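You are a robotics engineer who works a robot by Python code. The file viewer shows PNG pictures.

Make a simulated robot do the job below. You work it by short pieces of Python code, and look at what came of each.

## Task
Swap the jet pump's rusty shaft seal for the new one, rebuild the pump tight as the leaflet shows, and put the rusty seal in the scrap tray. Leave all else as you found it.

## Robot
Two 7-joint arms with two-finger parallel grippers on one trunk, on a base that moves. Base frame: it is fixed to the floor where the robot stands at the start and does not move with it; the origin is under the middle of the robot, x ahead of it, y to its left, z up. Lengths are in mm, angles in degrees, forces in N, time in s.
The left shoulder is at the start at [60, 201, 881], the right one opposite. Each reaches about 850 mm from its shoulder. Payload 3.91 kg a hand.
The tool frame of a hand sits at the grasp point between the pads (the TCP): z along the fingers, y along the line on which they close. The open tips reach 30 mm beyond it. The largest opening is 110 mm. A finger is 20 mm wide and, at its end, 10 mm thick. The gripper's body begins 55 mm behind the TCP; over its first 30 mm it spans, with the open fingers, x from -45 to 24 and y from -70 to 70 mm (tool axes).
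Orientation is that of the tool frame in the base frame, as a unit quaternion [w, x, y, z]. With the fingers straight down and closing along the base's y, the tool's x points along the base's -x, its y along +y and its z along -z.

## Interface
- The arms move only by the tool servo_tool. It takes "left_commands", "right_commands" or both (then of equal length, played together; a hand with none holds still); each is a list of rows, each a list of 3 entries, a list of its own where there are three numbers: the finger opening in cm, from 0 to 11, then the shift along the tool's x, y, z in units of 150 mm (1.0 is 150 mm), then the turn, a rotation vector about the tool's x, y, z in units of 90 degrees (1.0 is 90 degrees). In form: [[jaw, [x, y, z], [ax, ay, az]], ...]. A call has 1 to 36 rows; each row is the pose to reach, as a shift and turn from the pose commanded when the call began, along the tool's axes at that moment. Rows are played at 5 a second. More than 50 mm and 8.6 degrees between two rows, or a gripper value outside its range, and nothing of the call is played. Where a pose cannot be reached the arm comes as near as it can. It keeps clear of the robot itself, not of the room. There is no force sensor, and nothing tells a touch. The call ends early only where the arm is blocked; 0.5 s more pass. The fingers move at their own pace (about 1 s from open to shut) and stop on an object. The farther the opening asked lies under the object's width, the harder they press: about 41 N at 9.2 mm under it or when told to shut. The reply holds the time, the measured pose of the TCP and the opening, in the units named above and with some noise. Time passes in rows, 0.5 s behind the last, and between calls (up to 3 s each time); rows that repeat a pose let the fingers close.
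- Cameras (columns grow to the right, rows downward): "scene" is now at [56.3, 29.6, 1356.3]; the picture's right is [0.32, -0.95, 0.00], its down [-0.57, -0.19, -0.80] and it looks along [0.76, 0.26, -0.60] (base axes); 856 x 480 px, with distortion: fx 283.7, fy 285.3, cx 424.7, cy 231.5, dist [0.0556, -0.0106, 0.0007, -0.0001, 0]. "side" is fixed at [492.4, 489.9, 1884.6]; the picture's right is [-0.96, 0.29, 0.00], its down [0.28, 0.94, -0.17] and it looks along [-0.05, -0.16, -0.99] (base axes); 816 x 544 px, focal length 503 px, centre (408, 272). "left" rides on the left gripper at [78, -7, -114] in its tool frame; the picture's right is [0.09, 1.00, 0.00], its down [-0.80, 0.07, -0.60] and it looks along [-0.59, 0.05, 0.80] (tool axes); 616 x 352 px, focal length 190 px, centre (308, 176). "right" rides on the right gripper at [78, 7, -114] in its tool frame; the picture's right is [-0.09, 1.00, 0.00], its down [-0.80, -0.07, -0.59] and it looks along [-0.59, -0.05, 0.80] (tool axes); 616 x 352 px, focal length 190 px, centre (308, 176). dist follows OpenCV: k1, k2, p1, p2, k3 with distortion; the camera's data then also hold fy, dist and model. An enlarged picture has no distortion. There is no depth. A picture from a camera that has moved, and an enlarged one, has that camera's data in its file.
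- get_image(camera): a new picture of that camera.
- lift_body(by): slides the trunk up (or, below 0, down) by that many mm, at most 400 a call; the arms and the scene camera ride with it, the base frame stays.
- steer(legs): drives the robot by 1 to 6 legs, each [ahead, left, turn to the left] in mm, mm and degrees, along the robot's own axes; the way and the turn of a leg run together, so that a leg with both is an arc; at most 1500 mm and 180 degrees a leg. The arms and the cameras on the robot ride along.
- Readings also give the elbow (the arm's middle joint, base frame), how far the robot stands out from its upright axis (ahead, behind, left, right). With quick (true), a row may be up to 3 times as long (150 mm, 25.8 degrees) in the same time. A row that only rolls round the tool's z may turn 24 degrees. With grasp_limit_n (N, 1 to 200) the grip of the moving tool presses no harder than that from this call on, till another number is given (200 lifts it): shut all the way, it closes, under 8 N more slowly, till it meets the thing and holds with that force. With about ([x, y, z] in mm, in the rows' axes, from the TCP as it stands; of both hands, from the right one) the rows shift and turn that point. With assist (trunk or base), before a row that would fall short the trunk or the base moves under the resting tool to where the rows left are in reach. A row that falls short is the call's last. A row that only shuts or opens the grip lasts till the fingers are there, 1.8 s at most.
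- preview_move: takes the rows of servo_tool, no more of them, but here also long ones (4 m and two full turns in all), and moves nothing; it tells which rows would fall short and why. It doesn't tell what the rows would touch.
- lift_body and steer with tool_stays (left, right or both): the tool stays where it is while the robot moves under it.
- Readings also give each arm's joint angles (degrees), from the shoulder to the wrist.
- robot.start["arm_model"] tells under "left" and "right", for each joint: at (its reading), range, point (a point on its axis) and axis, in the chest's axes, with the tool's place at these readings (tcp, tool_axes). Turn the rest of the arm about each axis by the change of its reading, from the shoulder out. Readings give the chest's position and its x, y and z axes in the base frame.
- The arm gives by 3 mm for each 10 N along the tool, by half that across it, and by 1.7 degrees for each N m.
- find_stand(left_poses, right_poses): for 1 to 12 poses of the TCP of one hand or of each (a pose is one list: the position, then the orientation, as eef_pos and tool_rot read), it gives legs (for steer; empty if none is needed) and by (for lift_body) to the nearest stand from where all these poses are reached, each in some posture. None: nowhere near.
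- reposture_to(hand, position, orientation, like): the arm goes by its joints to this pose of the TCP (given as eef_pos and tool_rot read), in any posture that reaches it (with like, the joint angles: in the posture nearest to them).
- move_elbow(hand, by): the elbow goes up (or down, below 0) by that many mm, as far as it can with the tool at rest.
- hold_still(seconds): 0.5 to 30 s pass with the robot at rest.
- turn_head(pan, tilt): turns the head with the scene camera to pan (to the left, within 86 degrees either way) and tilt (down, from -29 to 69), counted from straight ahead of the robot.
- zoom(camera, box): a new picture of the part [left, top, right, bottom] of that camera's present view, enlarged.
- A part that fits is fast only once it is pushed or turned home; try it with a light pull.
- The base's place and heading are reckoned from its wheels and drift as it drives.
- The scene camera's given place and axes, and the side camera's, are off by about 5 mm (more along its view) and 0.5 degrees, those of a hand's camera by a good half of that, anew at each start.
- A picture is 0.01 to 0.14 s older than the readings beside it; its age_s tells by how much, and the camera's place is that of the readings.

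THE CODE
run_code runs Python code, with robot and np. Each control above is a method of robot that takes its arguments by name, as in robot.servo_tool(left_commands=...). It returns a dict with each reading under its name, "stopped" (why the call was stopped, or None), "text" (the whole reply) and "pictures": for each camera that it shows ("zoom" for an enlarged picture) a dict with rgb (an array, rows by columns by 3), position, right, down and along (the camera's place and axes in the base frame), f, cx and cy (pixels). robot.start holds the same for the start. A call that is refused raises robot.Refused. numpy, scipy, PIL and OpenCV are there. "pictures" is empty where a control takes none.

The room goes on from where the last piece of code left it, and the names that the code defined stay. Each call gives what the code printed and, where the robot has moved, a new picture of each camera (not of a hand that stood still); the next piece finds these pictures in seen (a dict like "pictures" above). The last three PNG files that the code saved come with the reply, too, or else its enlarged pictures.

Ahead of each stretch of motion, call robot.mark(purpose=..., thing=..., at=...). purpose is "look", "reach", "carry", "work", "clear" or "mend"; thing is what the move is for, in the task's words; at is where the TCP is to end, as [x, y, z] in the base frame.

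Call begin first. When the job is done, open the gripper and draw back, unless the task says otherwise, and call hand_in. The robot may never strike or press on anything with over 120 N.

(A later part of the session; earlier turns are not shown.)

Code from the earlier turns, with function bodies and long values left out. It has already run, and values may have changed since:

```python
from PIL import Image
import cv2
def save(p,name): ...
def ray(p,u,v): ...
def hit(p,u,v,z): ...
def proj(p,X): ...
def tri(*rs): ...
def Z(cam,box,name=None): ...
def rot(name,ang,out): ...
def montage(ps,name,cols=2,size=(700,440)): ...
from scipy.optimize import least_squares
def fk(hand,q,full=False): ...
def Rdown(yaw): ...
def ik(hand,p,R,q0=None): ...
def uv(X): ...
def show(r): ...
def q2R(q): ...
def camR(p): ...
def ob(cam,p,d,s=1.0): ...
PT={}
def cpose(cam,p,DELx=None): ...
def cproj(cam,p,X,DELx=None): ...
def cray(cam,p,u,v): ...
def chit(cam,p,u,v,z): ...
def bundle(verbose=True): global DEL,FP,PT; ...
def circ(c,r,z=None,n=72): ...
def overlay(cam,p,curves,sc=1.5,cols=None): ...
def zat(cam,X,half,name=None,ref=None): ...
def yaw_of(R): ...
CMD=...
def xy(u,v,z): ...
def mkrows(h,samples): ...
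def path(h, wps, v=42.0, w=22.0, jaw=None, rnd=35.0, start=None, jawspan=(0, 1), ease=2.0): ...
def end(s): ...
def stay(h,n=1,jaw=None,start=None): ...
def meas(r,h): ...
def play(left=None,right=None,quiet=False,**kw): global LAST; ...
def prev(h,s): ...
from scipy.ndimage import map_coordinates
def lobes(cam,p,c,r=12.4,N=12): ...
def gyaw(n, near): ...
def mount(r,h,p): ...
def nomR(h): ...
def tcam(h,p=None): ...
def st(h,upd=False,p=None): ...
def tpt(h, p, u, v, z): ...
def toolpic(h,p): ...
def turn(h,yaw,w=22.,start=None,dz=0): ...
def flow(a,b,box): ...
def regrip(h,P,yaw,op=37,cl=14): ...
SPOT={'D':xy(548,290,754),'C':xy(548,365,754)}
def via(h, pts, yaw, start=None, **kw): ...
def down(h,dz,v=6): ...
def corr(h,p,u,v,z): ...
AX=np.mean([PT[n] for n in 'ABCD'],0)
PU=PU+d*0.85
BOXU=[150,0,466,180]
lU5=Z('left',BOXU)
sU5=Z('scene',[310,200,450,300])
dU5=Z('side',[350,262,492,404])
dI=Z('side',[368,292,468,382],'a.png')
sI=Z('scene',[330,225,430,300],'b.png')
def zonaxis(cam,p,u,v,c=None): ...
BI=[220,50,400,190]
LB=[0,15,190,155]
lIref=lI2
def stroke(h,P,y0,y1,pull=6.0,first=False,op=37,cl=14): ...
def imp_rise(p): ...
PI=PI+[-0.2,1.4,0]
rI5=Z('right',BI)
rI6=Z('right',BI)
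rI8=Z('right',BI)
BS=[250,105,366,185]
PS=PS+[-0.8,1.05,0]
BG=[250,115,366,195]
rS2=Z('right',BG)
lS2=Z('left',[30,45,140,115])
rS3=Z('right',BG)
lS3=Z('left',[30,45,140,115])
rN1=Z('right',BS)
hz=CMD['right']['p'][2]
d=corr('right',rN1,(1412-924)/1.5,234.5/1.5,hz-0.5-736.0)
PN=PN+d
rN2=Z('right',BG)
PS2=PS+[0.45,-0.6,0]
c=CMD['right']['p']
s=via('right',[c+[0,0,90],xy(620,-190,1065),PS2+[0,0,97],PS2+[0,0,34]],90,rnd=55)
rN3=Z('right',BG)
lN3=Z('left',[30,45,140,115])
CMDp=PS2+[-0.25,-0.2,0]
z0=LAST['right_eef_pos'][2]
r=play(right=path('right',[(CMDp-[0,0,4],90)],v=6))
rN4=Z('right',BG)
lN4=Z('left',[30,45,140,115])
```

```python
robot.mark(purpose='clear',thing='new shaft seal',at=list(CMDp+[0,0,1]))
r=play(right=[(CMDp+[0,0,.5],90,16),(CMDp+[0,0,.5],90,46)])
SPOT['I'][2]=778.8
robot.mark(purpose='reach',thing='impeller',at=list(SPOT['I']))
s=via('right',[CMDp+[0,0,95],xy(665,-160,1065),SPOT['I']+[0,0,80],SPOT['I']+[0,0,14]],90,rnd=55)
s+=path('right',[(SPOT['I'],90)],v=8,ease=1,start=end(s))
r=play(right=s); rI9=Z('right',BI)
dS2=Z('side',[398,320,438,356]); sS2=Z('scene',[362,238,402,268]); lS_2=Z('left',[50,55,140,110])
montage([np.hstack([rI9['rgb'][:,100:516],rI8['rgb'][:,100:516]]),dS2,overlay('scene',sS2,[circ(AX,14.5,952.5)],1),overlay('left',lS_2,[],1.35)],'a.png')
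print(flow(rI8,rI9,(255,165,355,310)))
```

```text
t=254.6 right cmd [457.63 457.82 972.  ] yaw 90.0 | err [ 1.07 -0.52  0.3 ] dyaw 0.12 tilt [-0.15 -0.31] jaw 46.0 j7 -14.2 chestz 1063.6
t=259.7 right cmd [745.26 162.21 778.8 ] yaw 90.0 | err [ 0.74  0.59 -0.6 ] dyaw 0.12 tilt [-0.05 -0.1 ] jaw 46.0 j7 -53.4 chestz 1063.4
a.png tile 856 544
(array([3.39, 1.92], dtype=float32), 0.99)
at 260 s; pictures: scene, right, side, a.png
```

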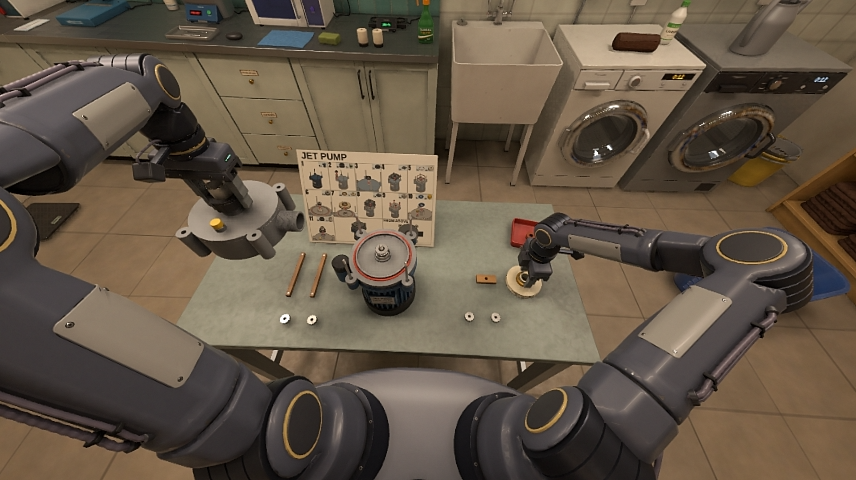

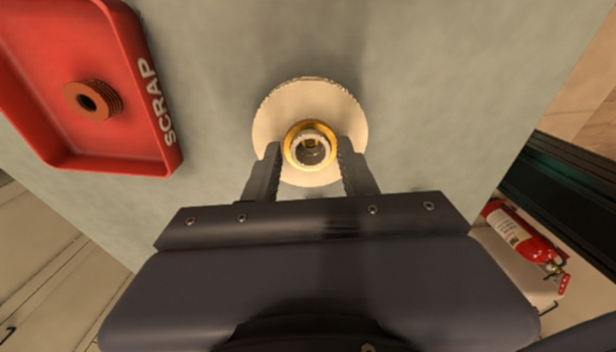

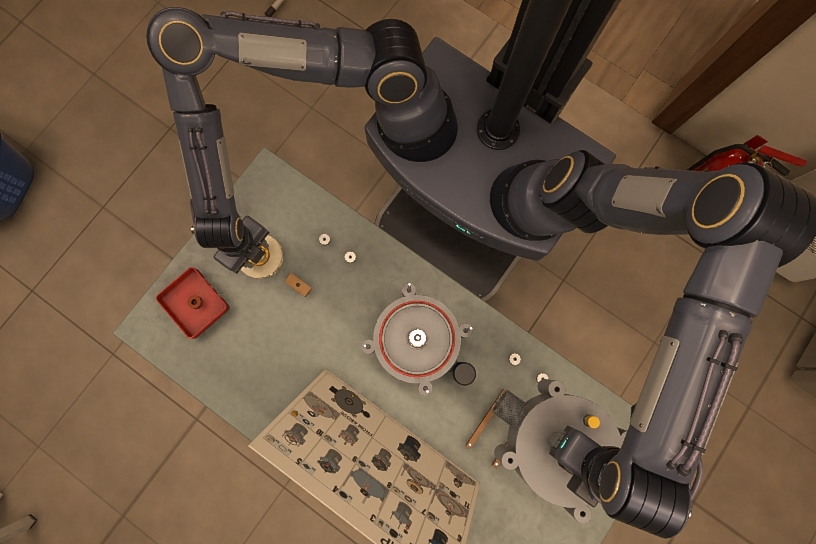

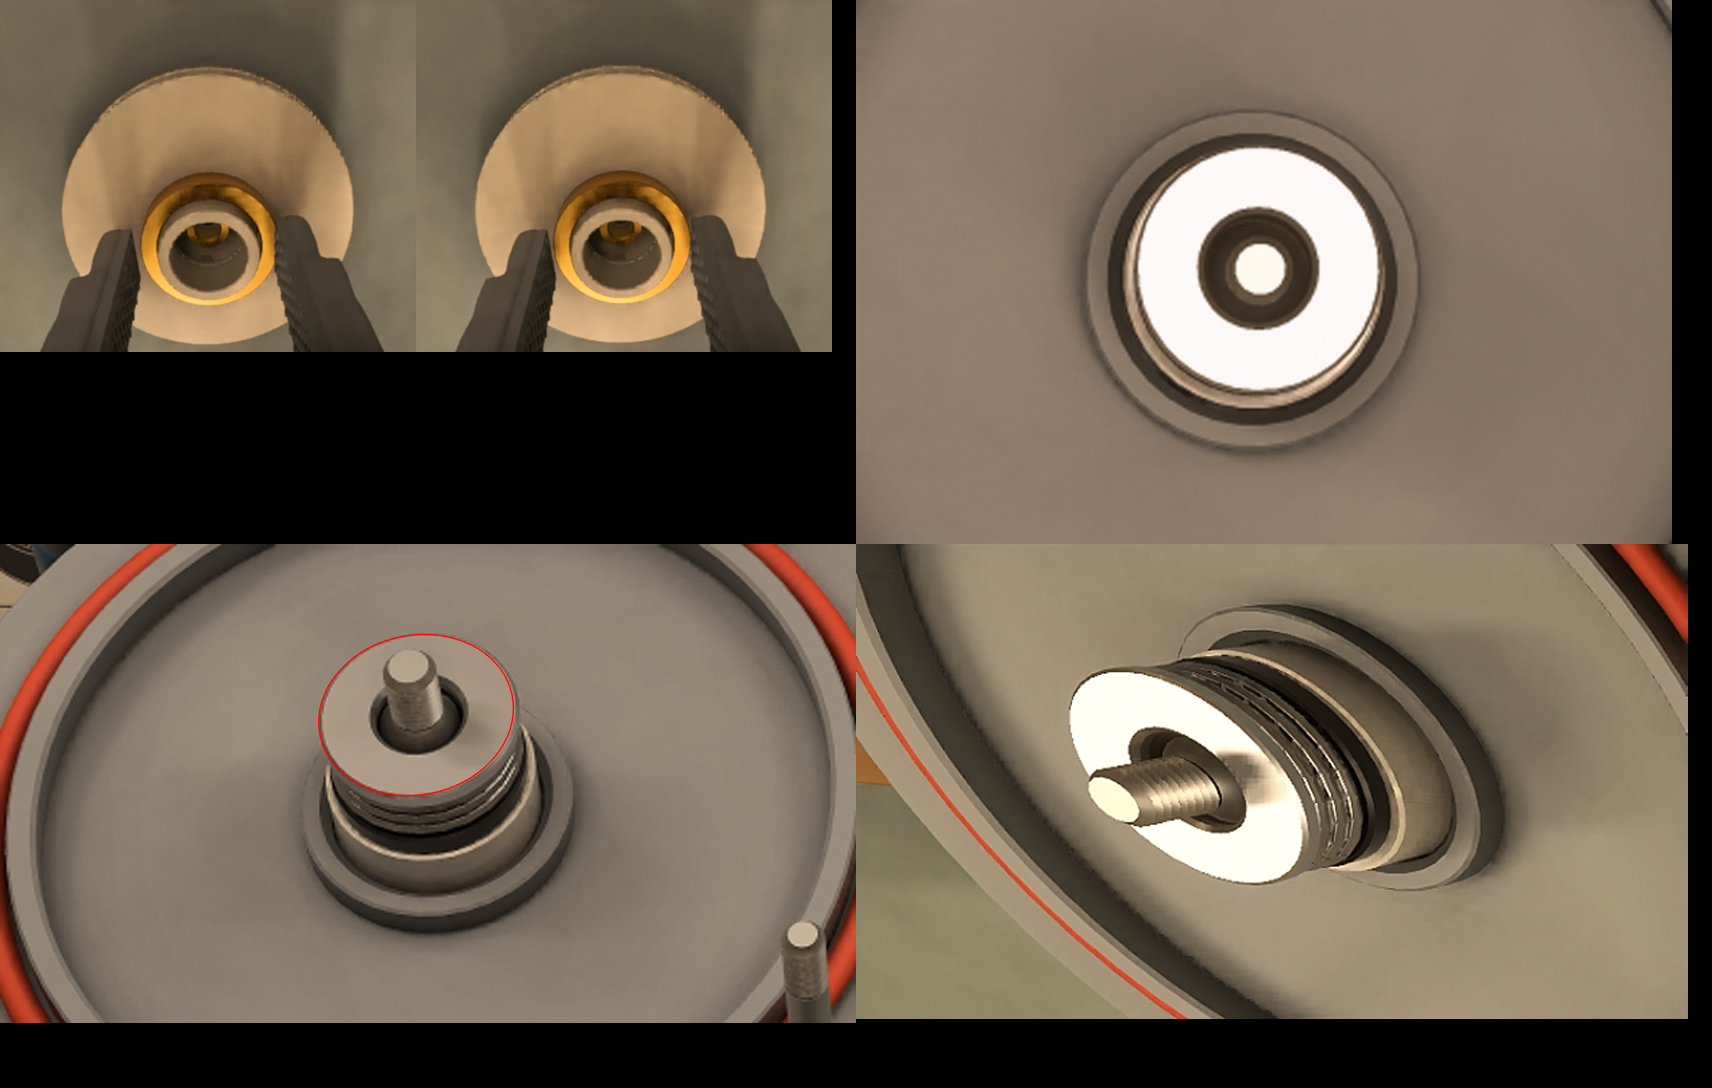

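```python
r=play(right=[(SPOT['I']+[-0.5,-0.4,0],90,20),(SPOT['I']+[-0.5,-0.4,0],90,20)][0:1]+[(SPOT['I']+[-0.5,-0.4,0],90,20)]*1)
rI10=Z('right',BI); print(flow(rI6,rI10,(255,165,355,310)),flow(rI6,rI10,(200,55,410,120)))
if 31<r['right_gripper_width']<35:
    robot.mark(purpose='carry',thing='impeller',at=list(PI+[0,0,5]))
    T=CMD['right']['p']
    s=path('right',[(T+[0,0,140],120),(xy(660,-200,1095),170),(PI+[0,0,100],230),(PI+[0,0,17],240)],rnd=45,v=38)
    r=play(right=s)
    rI11=Z('right',BI); lb=Z('left',LB); imp_rise(lb)
    dI2=Z('side',[368,292,468,382])
    montage([rI11,rI5,lb,lIref],'a.png')
```

```text
t=260.7 right cmd [744.76 161.81 778.8 ] yaw 90.0 | err [ 0.64  0.29 -1.5 ] dyaw 0.12 tilt [-0.1  -0.21] jaw 32.9 j7 -53.3 chestz 1063.4
(array([0.13, 2.44], dtype=float32), 0.99) (array([-0.28,  3.79], dtype=float32), 0.99)
t=266.1 right cmd [ 457.93  457.87 1029.8 ] yaw 240.0 | err [-0.73  3.43  0.  ] dyaw -0.02 tilt [-0.23 -0.26] jaw 32.9 j7 -160.1 chestz 1064.2
   impeller image shift [-29.89  -2.77] 0.74 0.88 per mm [-2.78 -0.09] -> rise 10.8
a.png tile 616 352
at 266 s; pictures: scene, right, side, a.png
```

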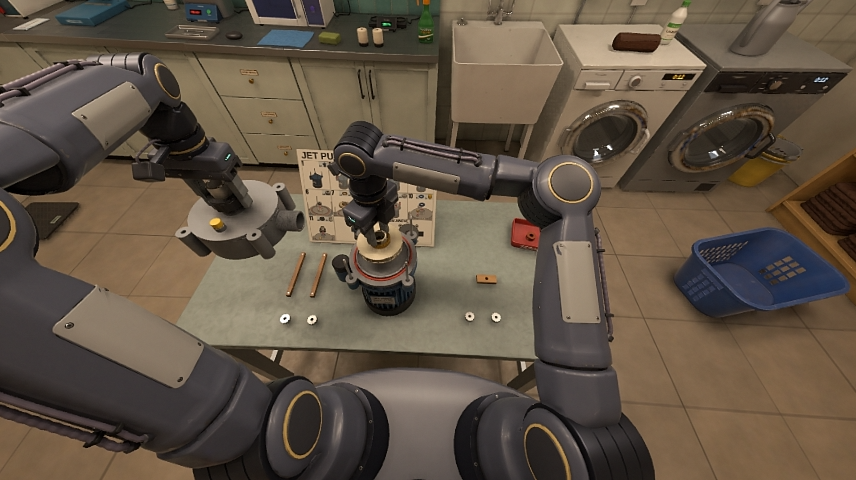

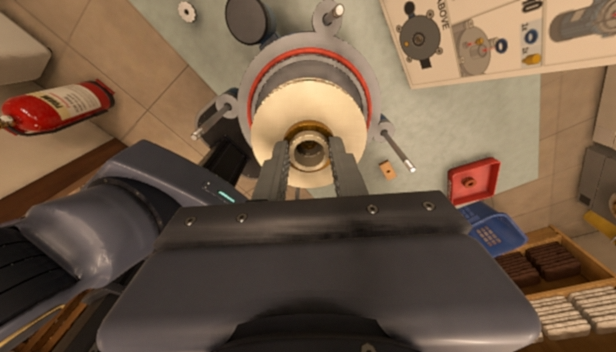

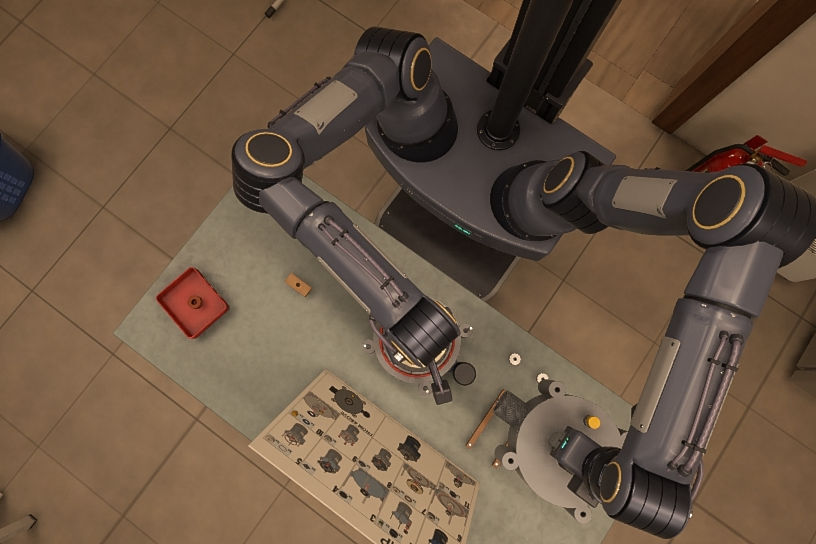

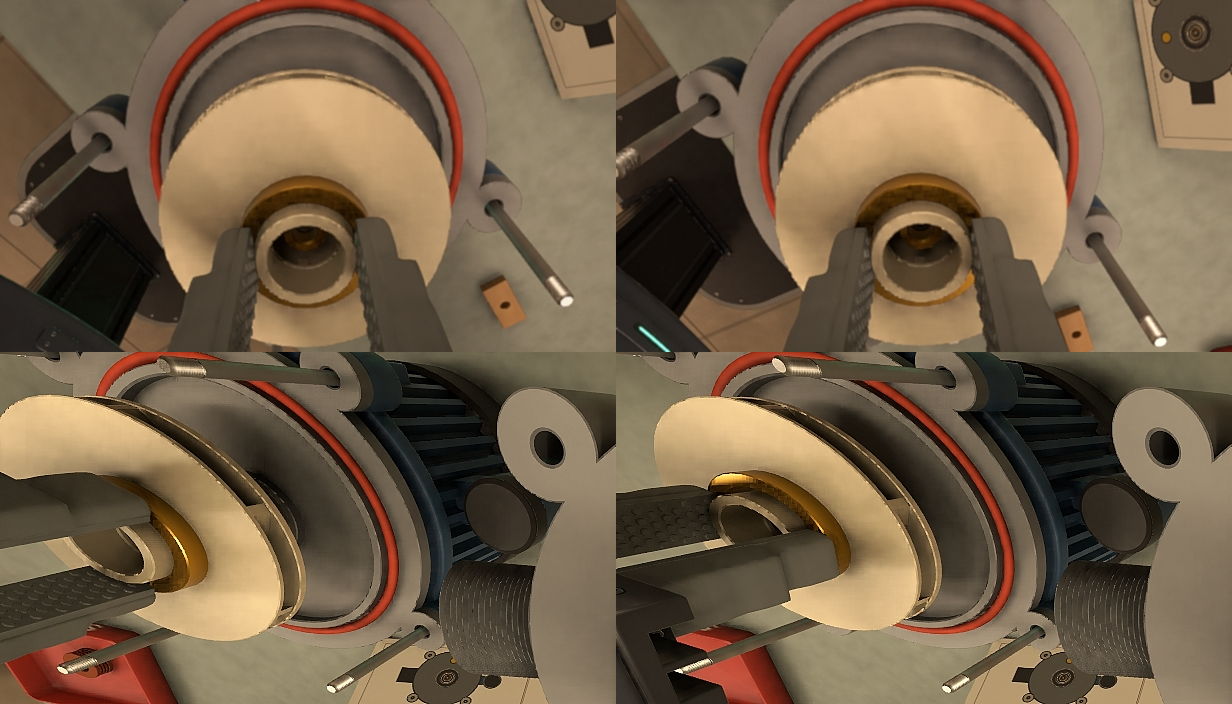

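```python
from scipy.ndimage import gaussian_filter
def edges(cam,p,c,r,z,span=2.5,arc=None,n=120,thr=6):
    g=gaussian_filter(p['rgb'].astype(float),(1.0,1.0,0)); H,W=g.shape[:2]; out=[]
    for a in np.linspace(*(arc or (0,360)),n,endpoint=False):
        e=np.array([np.cos(np.radians(a)),np.sin(np.radians(a))]); t=np.linspace(-span,span,41)
        X=np.c_[c[0]+(r+t)*e[0],c[1]+(r+t)*e[1],np.full(41,z)]; w=cproj(cam,p,X)
        if w.min()<2 or w[:,0].max()>W-3 or w[:,1].max()>H-3: continue
        v=np.stack([map_coordinates(g[...,k],[w[:,1],w[:,0]],order=1) for k in range(3)],1)
        gr=np.linalg.norm(np.gradient(v,axis=0),axis=1)/(np.linalg.norm(w[1]-w[0])); i=gr.argmax()
        if 2<i<38 and gr[i]>thr:
            di=0.5*(gr[i-1]-gr[i+1])/(gr[i-1]-2*gr[i]+gr[i+1]); out.append((a,t[i]+di*(t[1]-t[0])))
    return np.array(out)
def fitc(cam,p,c,r,z,free_r=True,**kw):
    E=edges(cam,p,c,r,z,**kw); a=np.radians(E[:,0])
    f=lambda x: x[0]*np.cos(a)+x[1]*np.sin(a)+x[2]*free_r-E[:,1]
    s=least_squares(f,[0,0,0],loss='cauchy',f_scale=0.15); return s.x,int((np.abs(s.fun)<0.3).sum()),len(E)
for nm,pp,zz in (('orig',dI,971.5),('now',dI2,989)):
    print(nm,'disc',fitc('side',pp,AX,52,zz,span=3.5),'plate',fitc('side',pp,AX,82.5,923))
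sI3=Z('scene',[340,215,430,290])
print('orig scene disc',fitc('scene',sI,AX,52,971.5,span=3.5),'plate',fitc('scene',sI,AX,82.5,923))
print('now scene disc',fitc('scene',sI3,AX,52,989,span=3.5),'plate',fitc('scene',sI3,AX,82.5,923))
print('orig left disc',fitc('left',lIref,AX,52,971.5,span=3.5),'plate',fitc('left',lIref,AX,82.5,923,span=3.5))
print('now left disc',fitc('left',lb,AX,52,989,span=3.5),'plate',fitc('left',lb,AX,82.5,923,span=3.5))
montage([overlay('side',dI2,[circ(AX,52,989),circ(AX,82.5,923)],1.1),overlay('scene',sI3,[circ(AX,52,989),circ(AX,82.5,923)],1.1)],'a.png')
```

```text
orig disc (array([ 0.36,  0.01, -0.44]), 120, 120) plate (array([ 0.58, -0.12, -0.3 ]), 93, 93)
now disc (array([-0.58,  0.82, -0.48]), 22, 65) plate (array([ 0.54, -0.08, -0.33]), 47, 72)
orig scene disc (array([-0.42, -0.79, -0.42]), 109, 112) plate (array([ 0.31, -0.22,  0.07]), 72, 88)
now scene disc (array([-1.98, -1.1 , -0.61]), 59, 94) plate (array([ 0.46, -0.3 ,  0.04]), 65, 87)
orig left disc (array([-2.35,  3.02, -1.09]), 72, 88) plate (array([-1.24,  1.41, -0.57]), 33, 62)
now left disc (array([-3.66,  5.54, -1.68]), 29, 46) plate (array([ 0.22,  2.08, -0.15]), 26, 53)
a.png tile 942 598
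at 266 s; pictures: a.png
```

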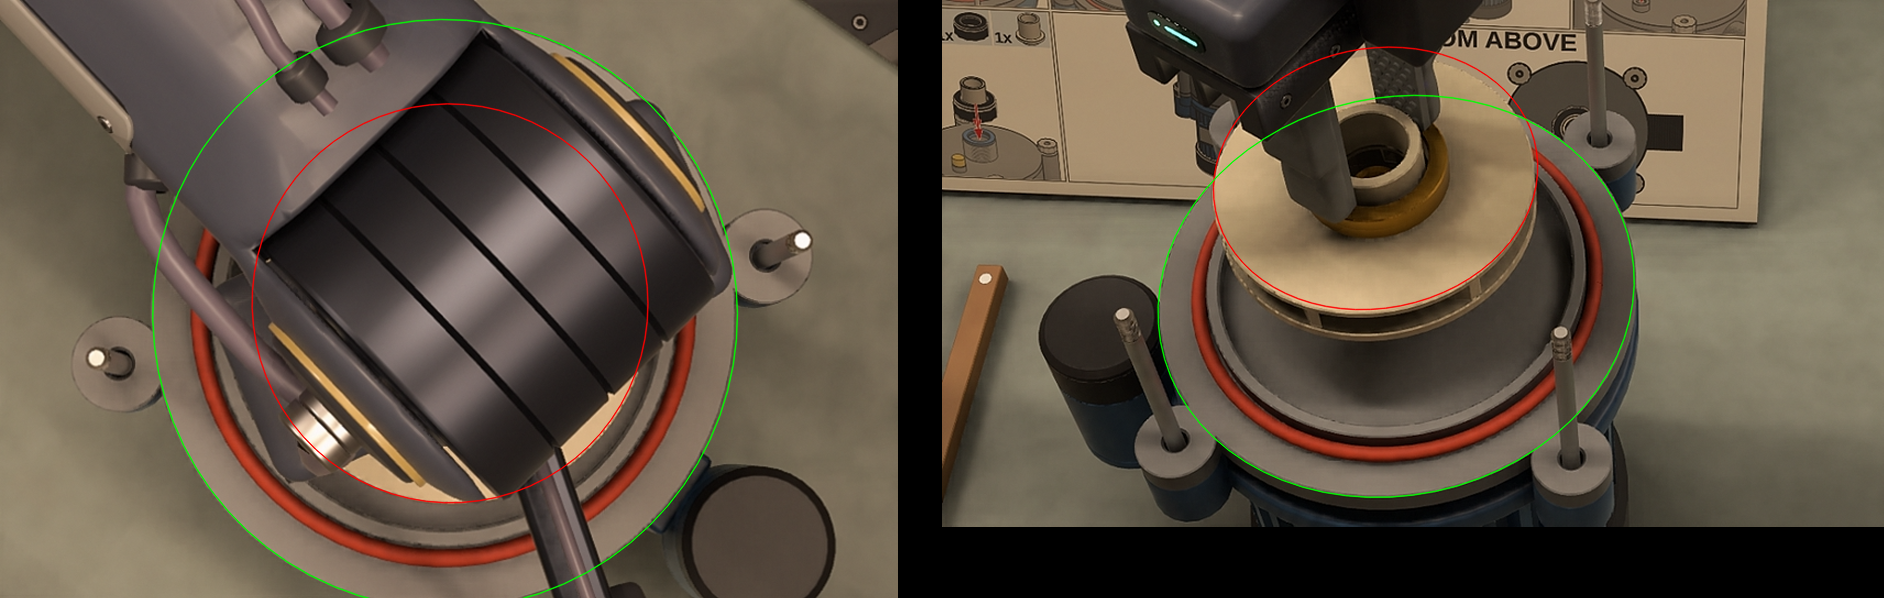

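```python
PI2=PI+[0.7,-0.7,0]
robot.mark(purpose='work',thing='impeller',at=list(PI2))
z0=LAST['right_eef_pos'][2]
r=play(right=path('right',[(PI2+[0,0,13.5],240),(PI2+[0,0,2.5],240)],v=3.5,ease=1,rnd=1)); print('went',z0-r['right_eef_pos'][2],'of 14.5')
rI12=Z('right',BI); lb=Z('left',LB); imp_rise(lb); print(flow(rI11,rI12,(255,165,355,310)),flow(rI11,rI12,(200,55,410,120)))
montage([rI12,lb],'a.png')
```

```text
t=267.4 right cmd [ 458.63  457.17 1015.3 ] yaw 240.0 | err [-1.23  2.13  2.6 ] dyaw -0.10 tilt [-0.01  0.16] jaw 32.9 j7 -159.7 chestz 1064.4
went 11.899999999999977 of 14.5
   impeller image shift [-13.21  -0.14] 0.92 0.94 per mm [-2.78 -0.09] -> rise 4.7
(array([-0.01, -0.26], dtype=float32), 0.99) (array([ 0.16, -0.31], dtype=float32), 0.99)
a.png tile 616 352
at 267 s; pictures: scene, right, side, a.png
```

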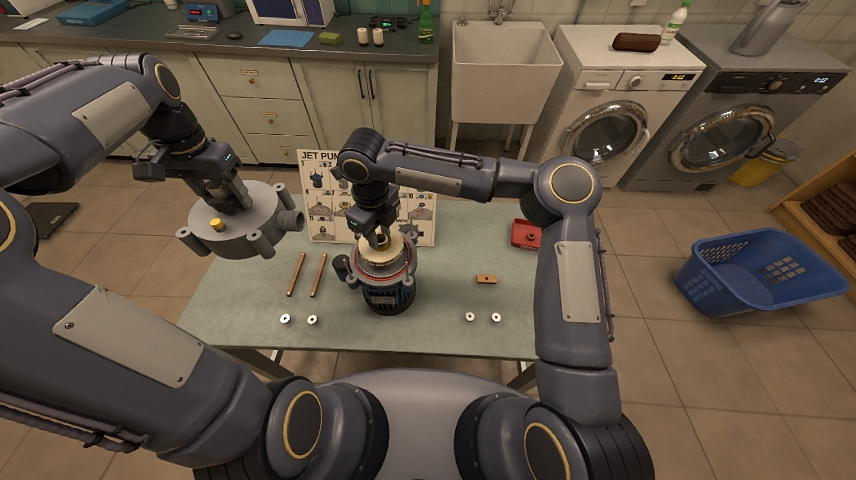

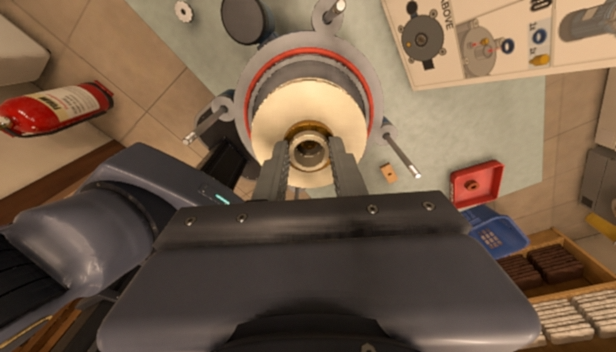

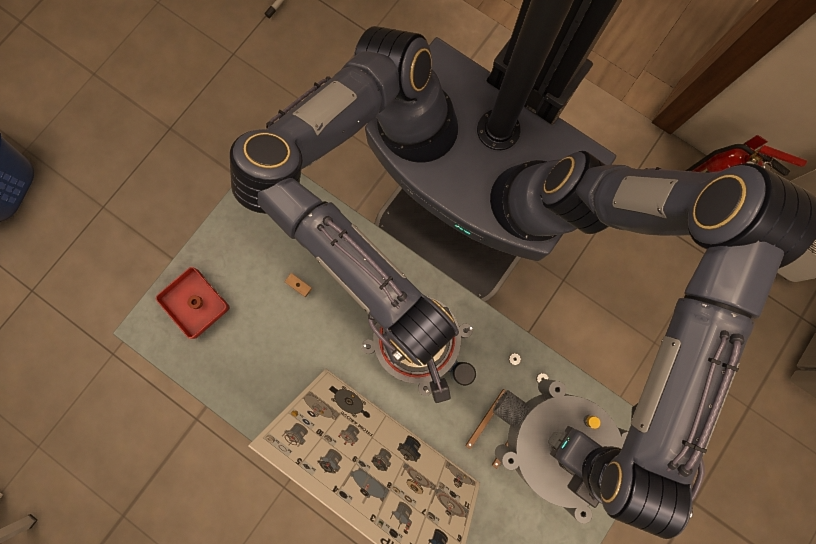

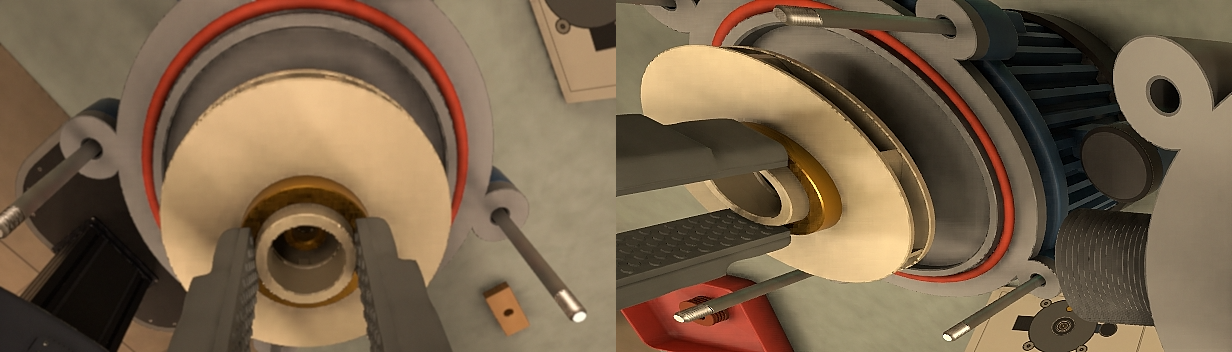

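```python
def vanes(p=None):
    # phase of the six vanes (mod 60) from the scene camera
    p=p or Z('scene',[352,222,412,282]); return p
stroke('right',PI2,0,-100,pull=-0.8,first=True); tot=340
lb=Z('left',LB); imp_rise(lb); rI13=Z('right',BI)
montage([rI13,lb],'a.png')
```

```text
stroke right t=271.3 jaw 32.9->32.9 rise -1.6 z 1016.3 err [-0.33  2.13  1.8 ] dyaw -0.09 j7 155.4
   impeller image shift [-9.48 -0.13] 0.79 0.96 per mm [-2.78 -0.09] -> rise 3.4
a.png tile 616 352
at 271 s; pictures: scene, right, side, a.png
```

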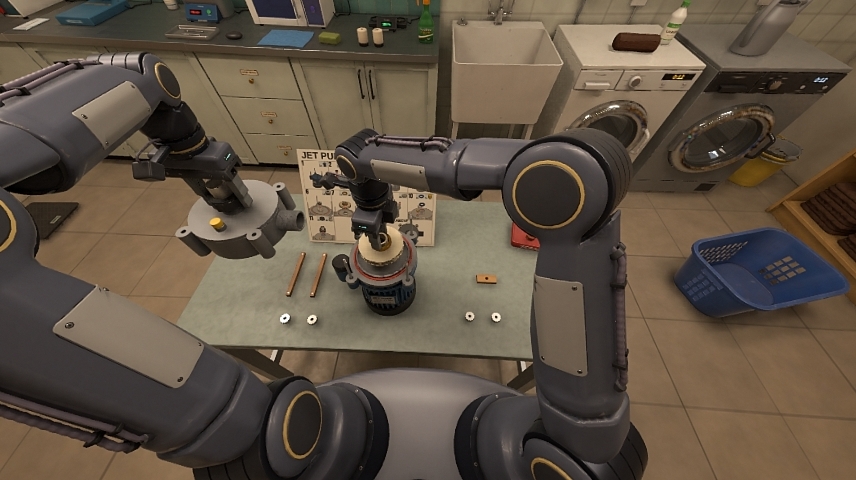

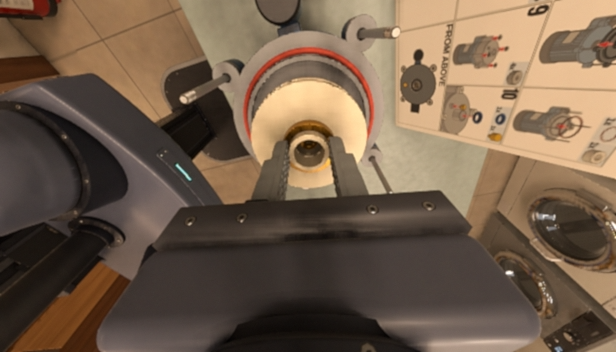

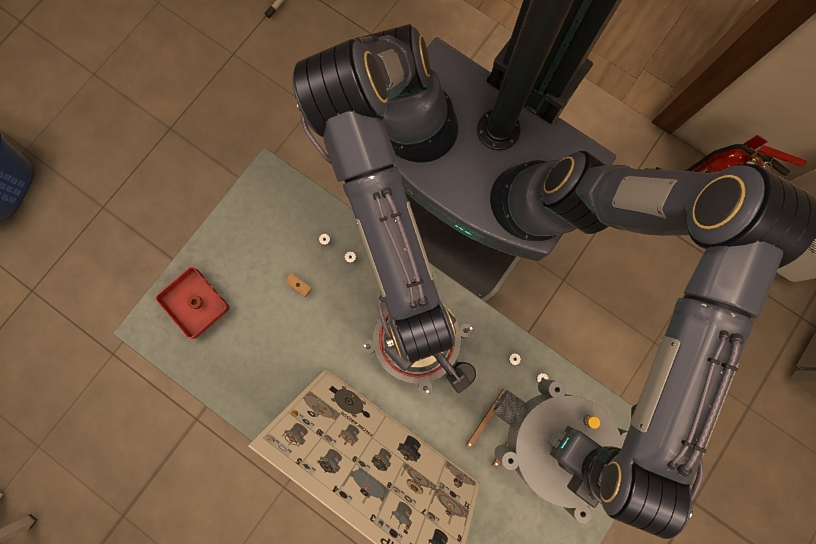

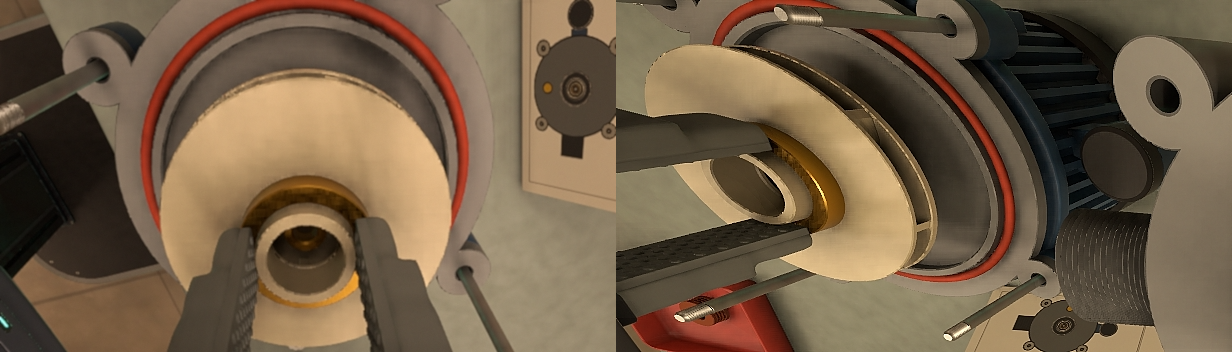

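```python
PI3=np.array([458.2,457.7,1012.8])
for k in range(3):
    zr=5-tot/360*1.25
    stroke('right',PI3+[0,0,zr],238,-102,pull=-1.2,op=43,cl=20); tot+=340
    lb=Z('left',LB); imp_rise(lb); print(tot)
    if not 31<LAST['right_gripper_width']<35: break
rI14=Z('right',BI); sV0=Z('scene',[352,222,412,282])
montage([rI14,lb,sV0],'a.png',3)
```

```text
stroke right t=280.1 jaw 32.7->32.6 rise -1.6 z 1015.5 err [-0.1  -0.4   0.08] dyaw -0.51 j7 158.5
   impeller image shift [-6.58  0.09] 0.8 0.96 per mm [-2.78 -0.09] -> rise 2.4
680
stroke right t=289.1 jaw 32.7->32.2 rise -1.4 z 1014.4 err [0.5  0.   0.16] dyaw -0.10 j7 158.2
   impeller image shift [ -9.27 116.2 ] 0.78 0.94 per mm [-2.78 -0.09] -> rise 2.0
1020
stroke right t=298.0 jaw 33.2->33.2 rise -1.7 z 1013.1 err [-0.1   1.1   0.04] dyaw -0.16 j7 157.9
   impeller image shift [-0.3  -0.21] 0.8 0.98 per mm [-2.78 -0.09] -> rise 0.1
1360
a.png tile 856 479
at 298 s; pictures: scene, right, side
```

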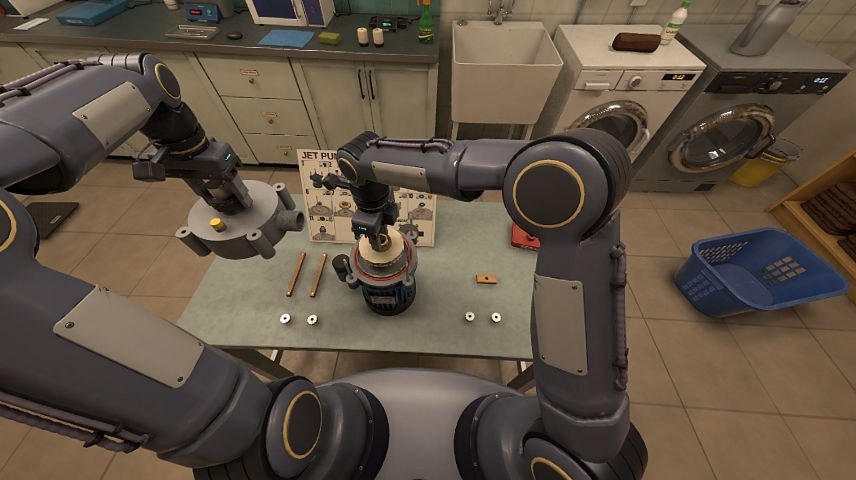

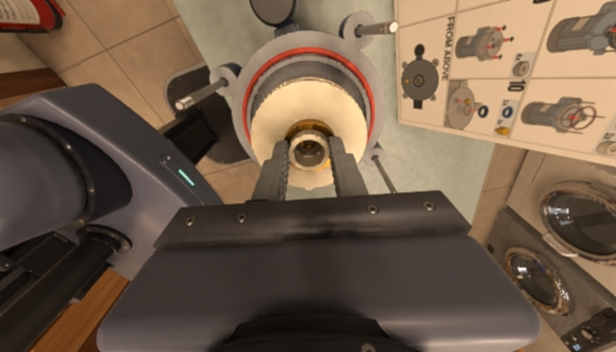

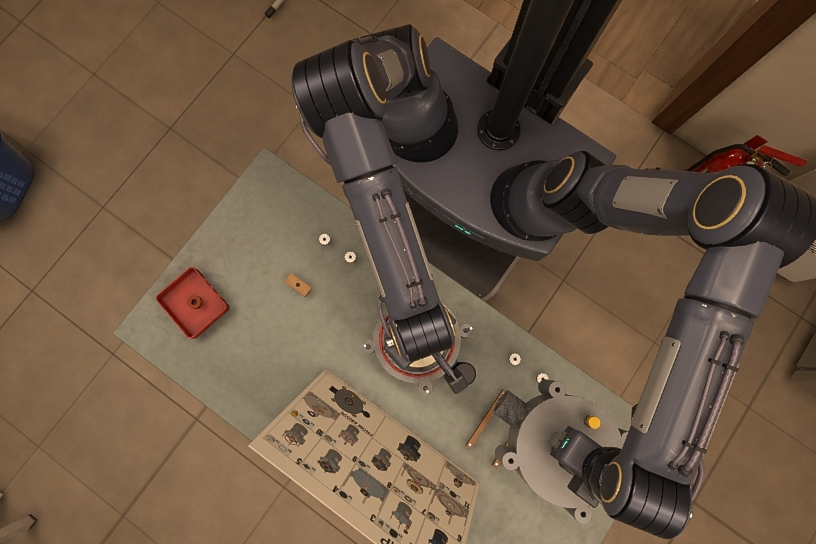

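```python
def strip(cam,p,c,r,z0,z1,a0,a1,k=4):
    A=np.radians(np.arange(a0,a1,1/k)); Zs=np.linspace(z1,z0,60)
    X=np.stack([np.broadcast_to(c[0]+r*np.cos(A),(60,len(A))),np.broadcast_to(c[1]+r*np.sin(A),(60,len(A))),np.broadcast_to(Zs[:,None],(60,len(A)))],-1)
    w=cproj(cam,p,X).astype(np.float32); im=cv2.remap(p['rgb'],w[...,0],w[...,1],cv2.INTER_LINEAR).copy()
    for a in range(int(a0),int(a1),10):
        x=int((a-a0)*k); cv2.line(im,(x,52),(x,59),(0,255,255),1)
        if a%20==0: cv2.putText(im,str(a),(x+2,58),0,0.35,(0,255,255),1)
    return im
def vstrip(p=None): return strip('scene',p or Z('scene',[352,222,412,282]),AX,51.3,950,974,160,300,5)
VS=[vstrip(sI),vstrip(sV0)]
r=play(right=regrip('right',PI3+[0,0,0.3],60,43,20)); VS.append(vstrip())
r=play(right=turn('right',-10,w=16,dz=-0.3)); VS.append(vstrip())
r=play(right=turn('right',-35,w=6)); VS.append(vstrip()); lb=Z('left',LB); imp_rise(lb)
Image.fromarray(np.vstack(VS)).resize((1400,120*len(VS))).save('a.png')
```

```text
t=301.6 right cmd [ 458.2  457.7 1013.1] yaw 60.0 | err [ 1.9  0.  -0.2] dyaw -0.10 tilt [ 0.01 -0.16] jaw 32.4 j7 11.5 chestz 1064.1
t=303.2 right cmd [ 458.2  457.7 1012.8] yaw -10.0 | err [ 1.8  0.  -0.1] dyaw 0.21 tilt [-0.11 -0.03] jaw 32.4 j7 75.5 chestz 1061.9
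t=304.8 right cmd [ 458.2  457.7 1012.8] yaw -35.0 | err [ 1.8  0.1 -0.2] dyaw 0.54 tilt [-0.34 -0.01] jaw 33.4 j7 97.4 chestz 1062.0
   impeller image shift [ 0.49 -0.18] 0.98 0.97 per mm [-2.78 -0.09] -> rise -0.2
at 305 s; pictures: scene, right, side, a.png
```

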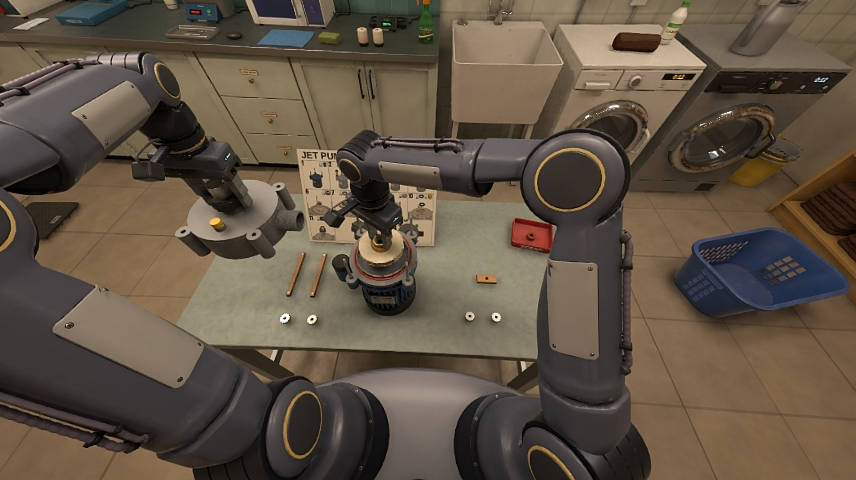

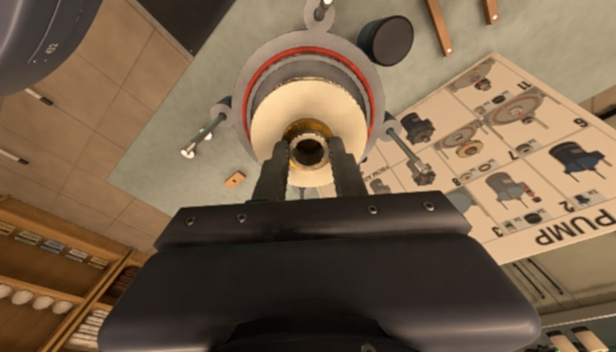

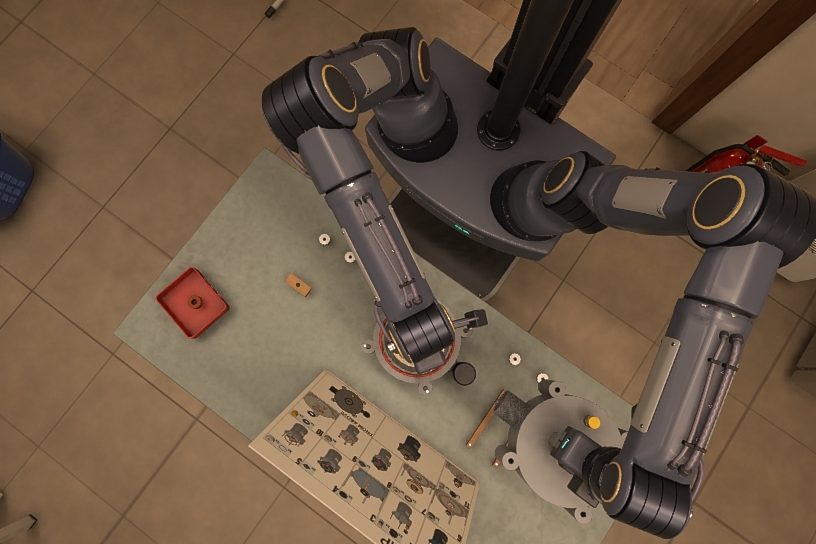

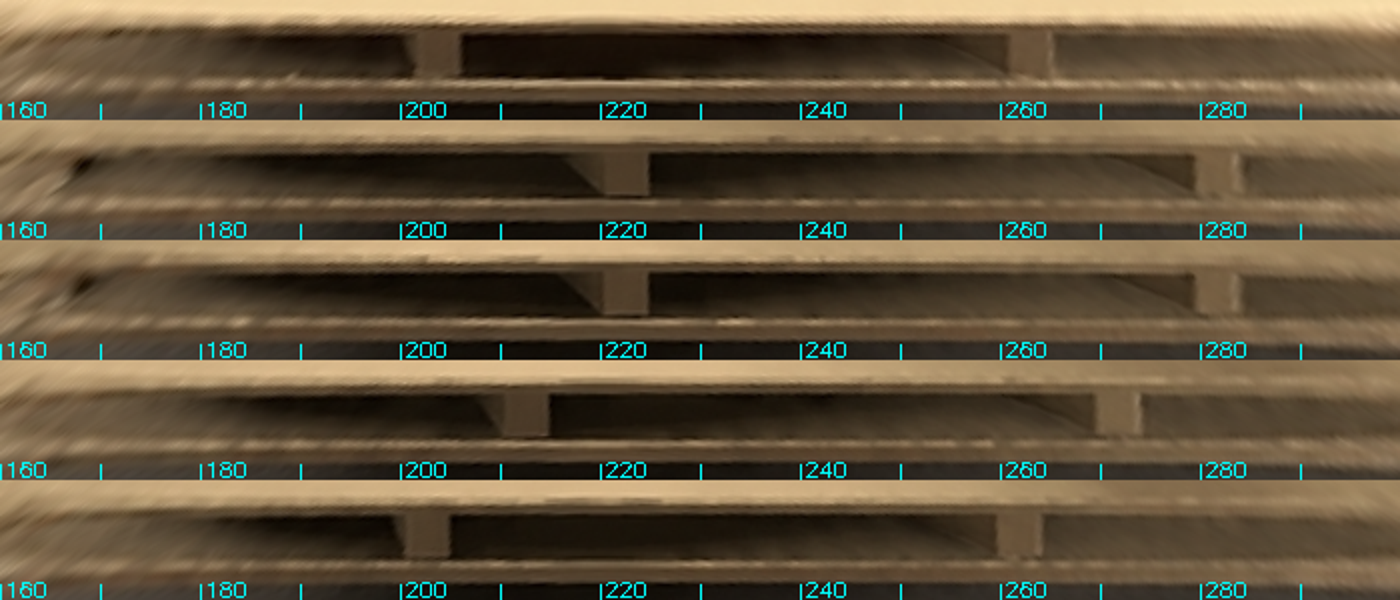

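```python
lU7=Z('left',BOXU); print('casing in grip',flow(lU5,lU7,(90,55,180,140)),flow(lU5,lU7,(455,100,530,170)),flow(lU5,lU7,(280,120,350,200)))
robot.mark(purpose='clear',thing='impeller',at=list(PI3+[0,0,70]))
c=CMD['right']['p']
r=play(right=[(c,-35,43)])
T=SPOT['B']
sr=path('right',[(c+[0,0,70],-25),(xy(600,-190,1060),45),(np.r_[T[:2],880],80),(T+[0,0,20],90)],rnd=55,jaw=38,jawspan=(0.5,0.51))
play(right=sr[:12],quiet=True) if False else None
robot.mark(purpose='reach',thing='thumb nut',at=list(T))
r=play(right=sr)
dI3=Z('side',[350,272,482,404]); sI4=Z('scene',[330,225,430,300]); rB7=Z('right',BS); hz=CMD['right']['p'][2]
montage([overlay('side',dI3,[PT[n]-[0,0,2] for n in 'ABCD']+[circ(AX,52,971.5)],1),sI4,overlay('right',toolpic('right',rB7),[circ([0,0,41.5],13),np.array([0,0,41.5])],1.3)],'a.png')
```

```text
casing in grip (array([0.87, 0.09], dtype=float32), 0.89) (array([0.11, 0.17], dtype=float32), 0.98) (array([ 0.06, -0.  ], dtype=float32), 0.98)
t=305.5 right cmd [ 458.2  457.7 1012.8] yaw -35.0 | err [ 0.4  0.9 -1.3] dyaw -0.03 tilt [-0.23 -0.23] jaw 43.0 j7 97.8 chestz 1062.0
t=310.0 right cmd [589.18 168.49 774.8 ] yaw 90.0 | err [-3.68  1.41  1.2 ] dyaw 0.02 tilt [-0.31 -0.1 ] jaw 38.4 j7 -16.2 chestz 1064.1
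a.png tile 856 544
at 310 s; pictures: scene, right, side, a.png
```

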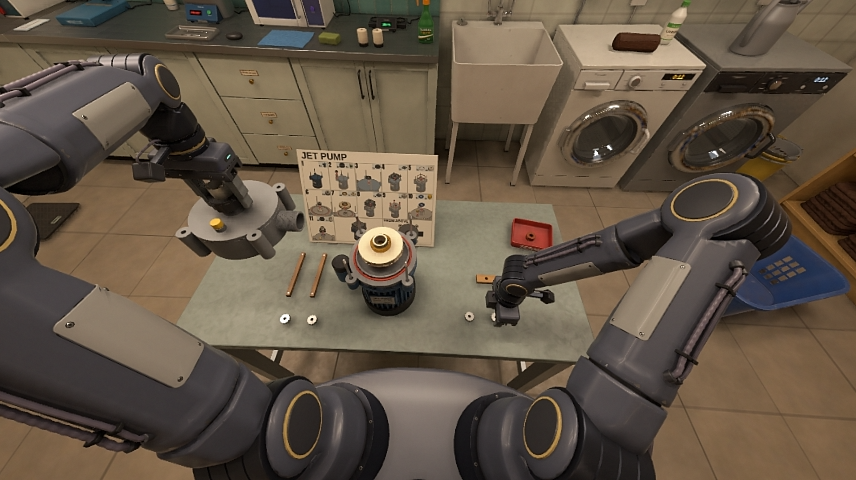

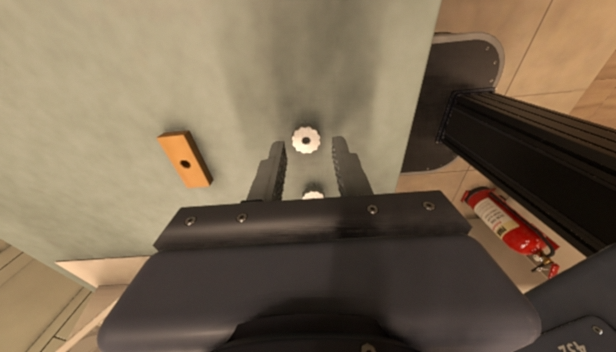

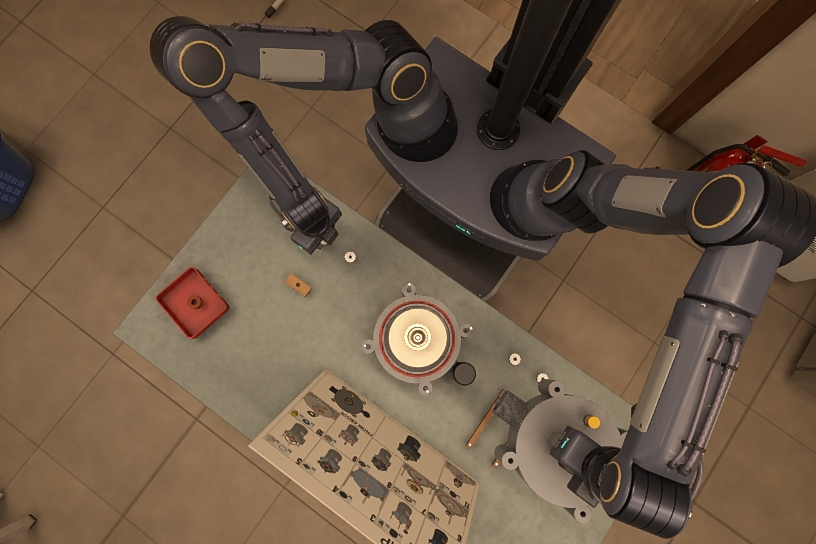

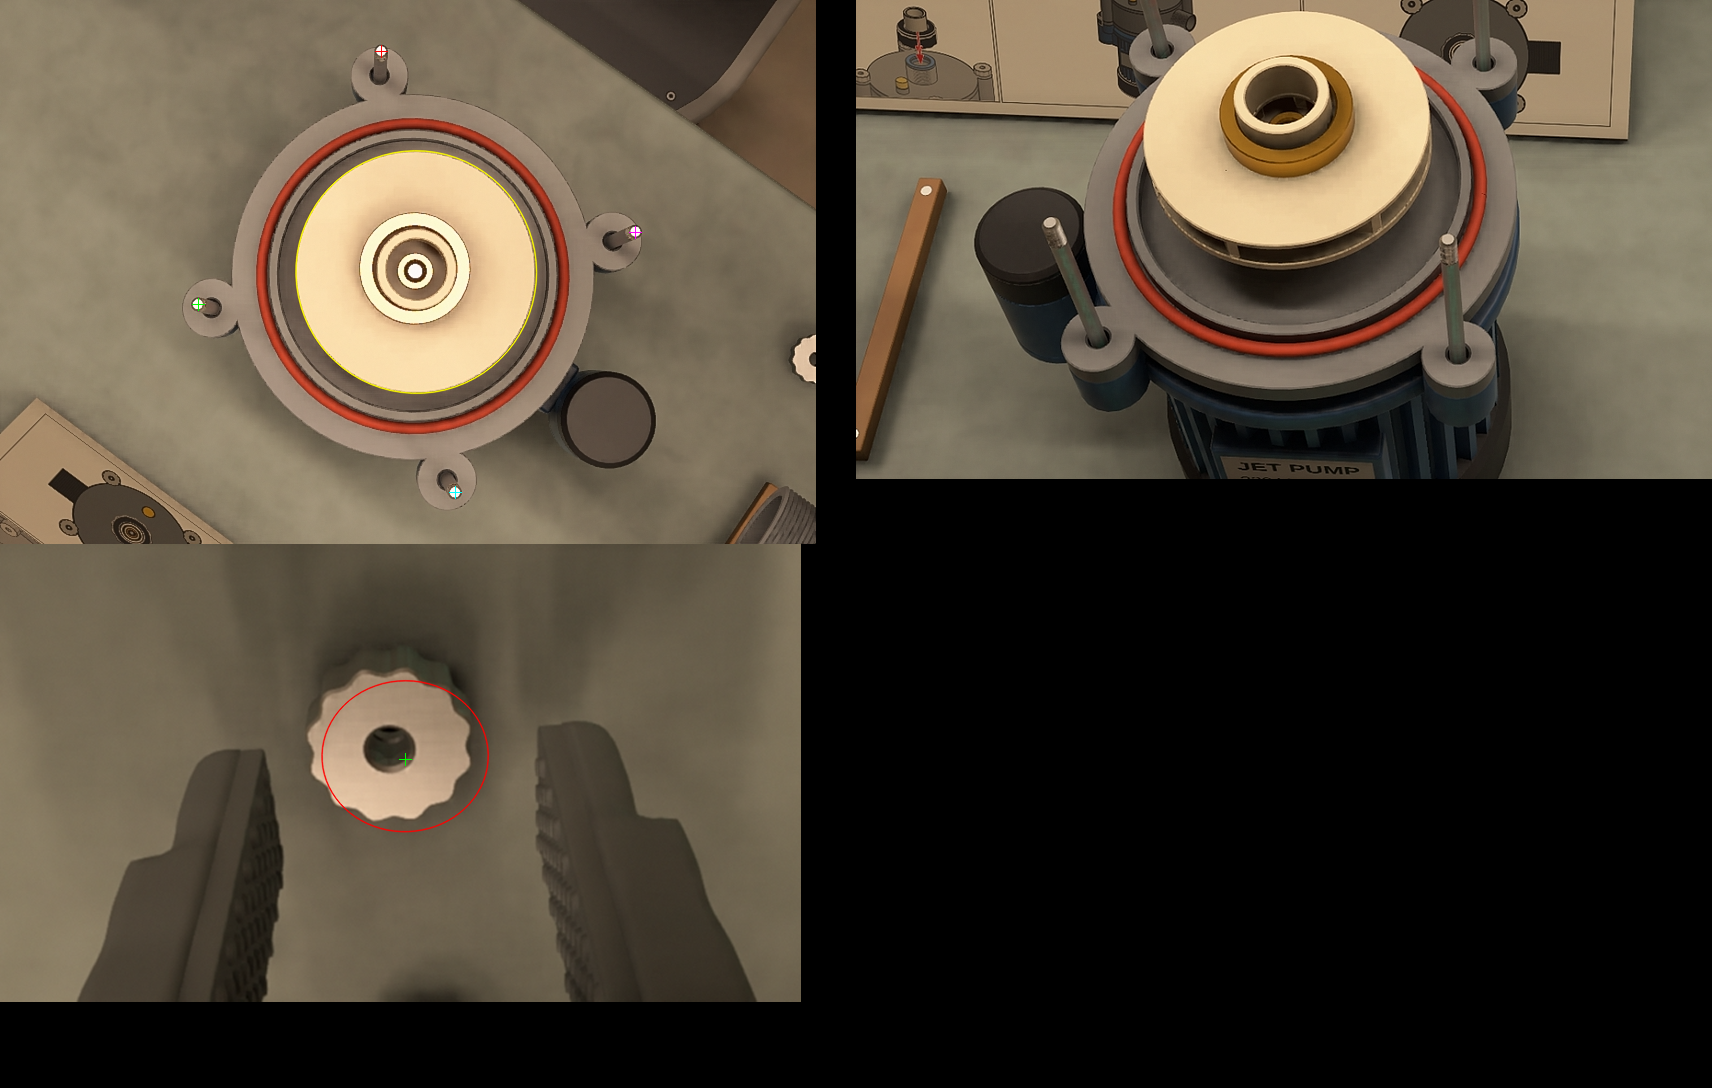

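```python
robot.mark(purpose='carry',thing='pump casing',at=list(PU))
s=via('left',[xy(650,290,1150),PU+[0,0,122],PU+[0,0,90]],0,rnd=30,v=34)
r=play(left=s); print(np.array(r['right_eef_pos'])-CMD['right']['p'])
lU8=Z('left',BOXU); sU8=Z('scene',[310,200,450,300]); dU8=Z('side',[350,262,492,404]); rB8=Z('right',BS)
print('right nut shift',flow(rB7,rB8,(230,90,370,220)))
for nm,bx in {'A':(335,30,395,80),'B':(148,290,200,345),'C':(410,490,470,540),'outlet':(140,80,230,190)}.items(): print(nm,flow(dU5,dU8,bx))
print('left cam: table nuts',flow(lU5,lU8,(480,50,515,92)),'block',flow(lU5,lU8,(40,155,105,195)))
montage([sU8,sU5,dU8,dU5],'a.png')
```

```text
t=313.6 left cmd [ 459.21  458.52 1122.  ] yaw 0.0 | err [ 0.29 -0.92 -1.  ] dyaw 0.08 tilt [-0.36  0.  ] jaw 58.0 j7 31.9 chestz 1063.8
[-1.68  0.91 -0.3 ]
right nut shift (array([0.01, 6.39], dtype=float32), 0.88)
A (array([ 1.88, -0.77], dtype=float32), 0.99)
B (array([ 1.83, -1.75], dtype=float32), 0.99)
C (array([ 0.87, -1.48], dtype=float32), 0.98)
outlet (array([ 1.91, -1.16], dtype=float32), 0.94)
left cam: table nuts (array([0.92, 0.8 ], dtype=float32), 0.97) block (array([0.61, 1.25], dtype=float32), 0.81)
a.png tile 856 544
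at 314 s; pictures: scene, left, side, a.png
```

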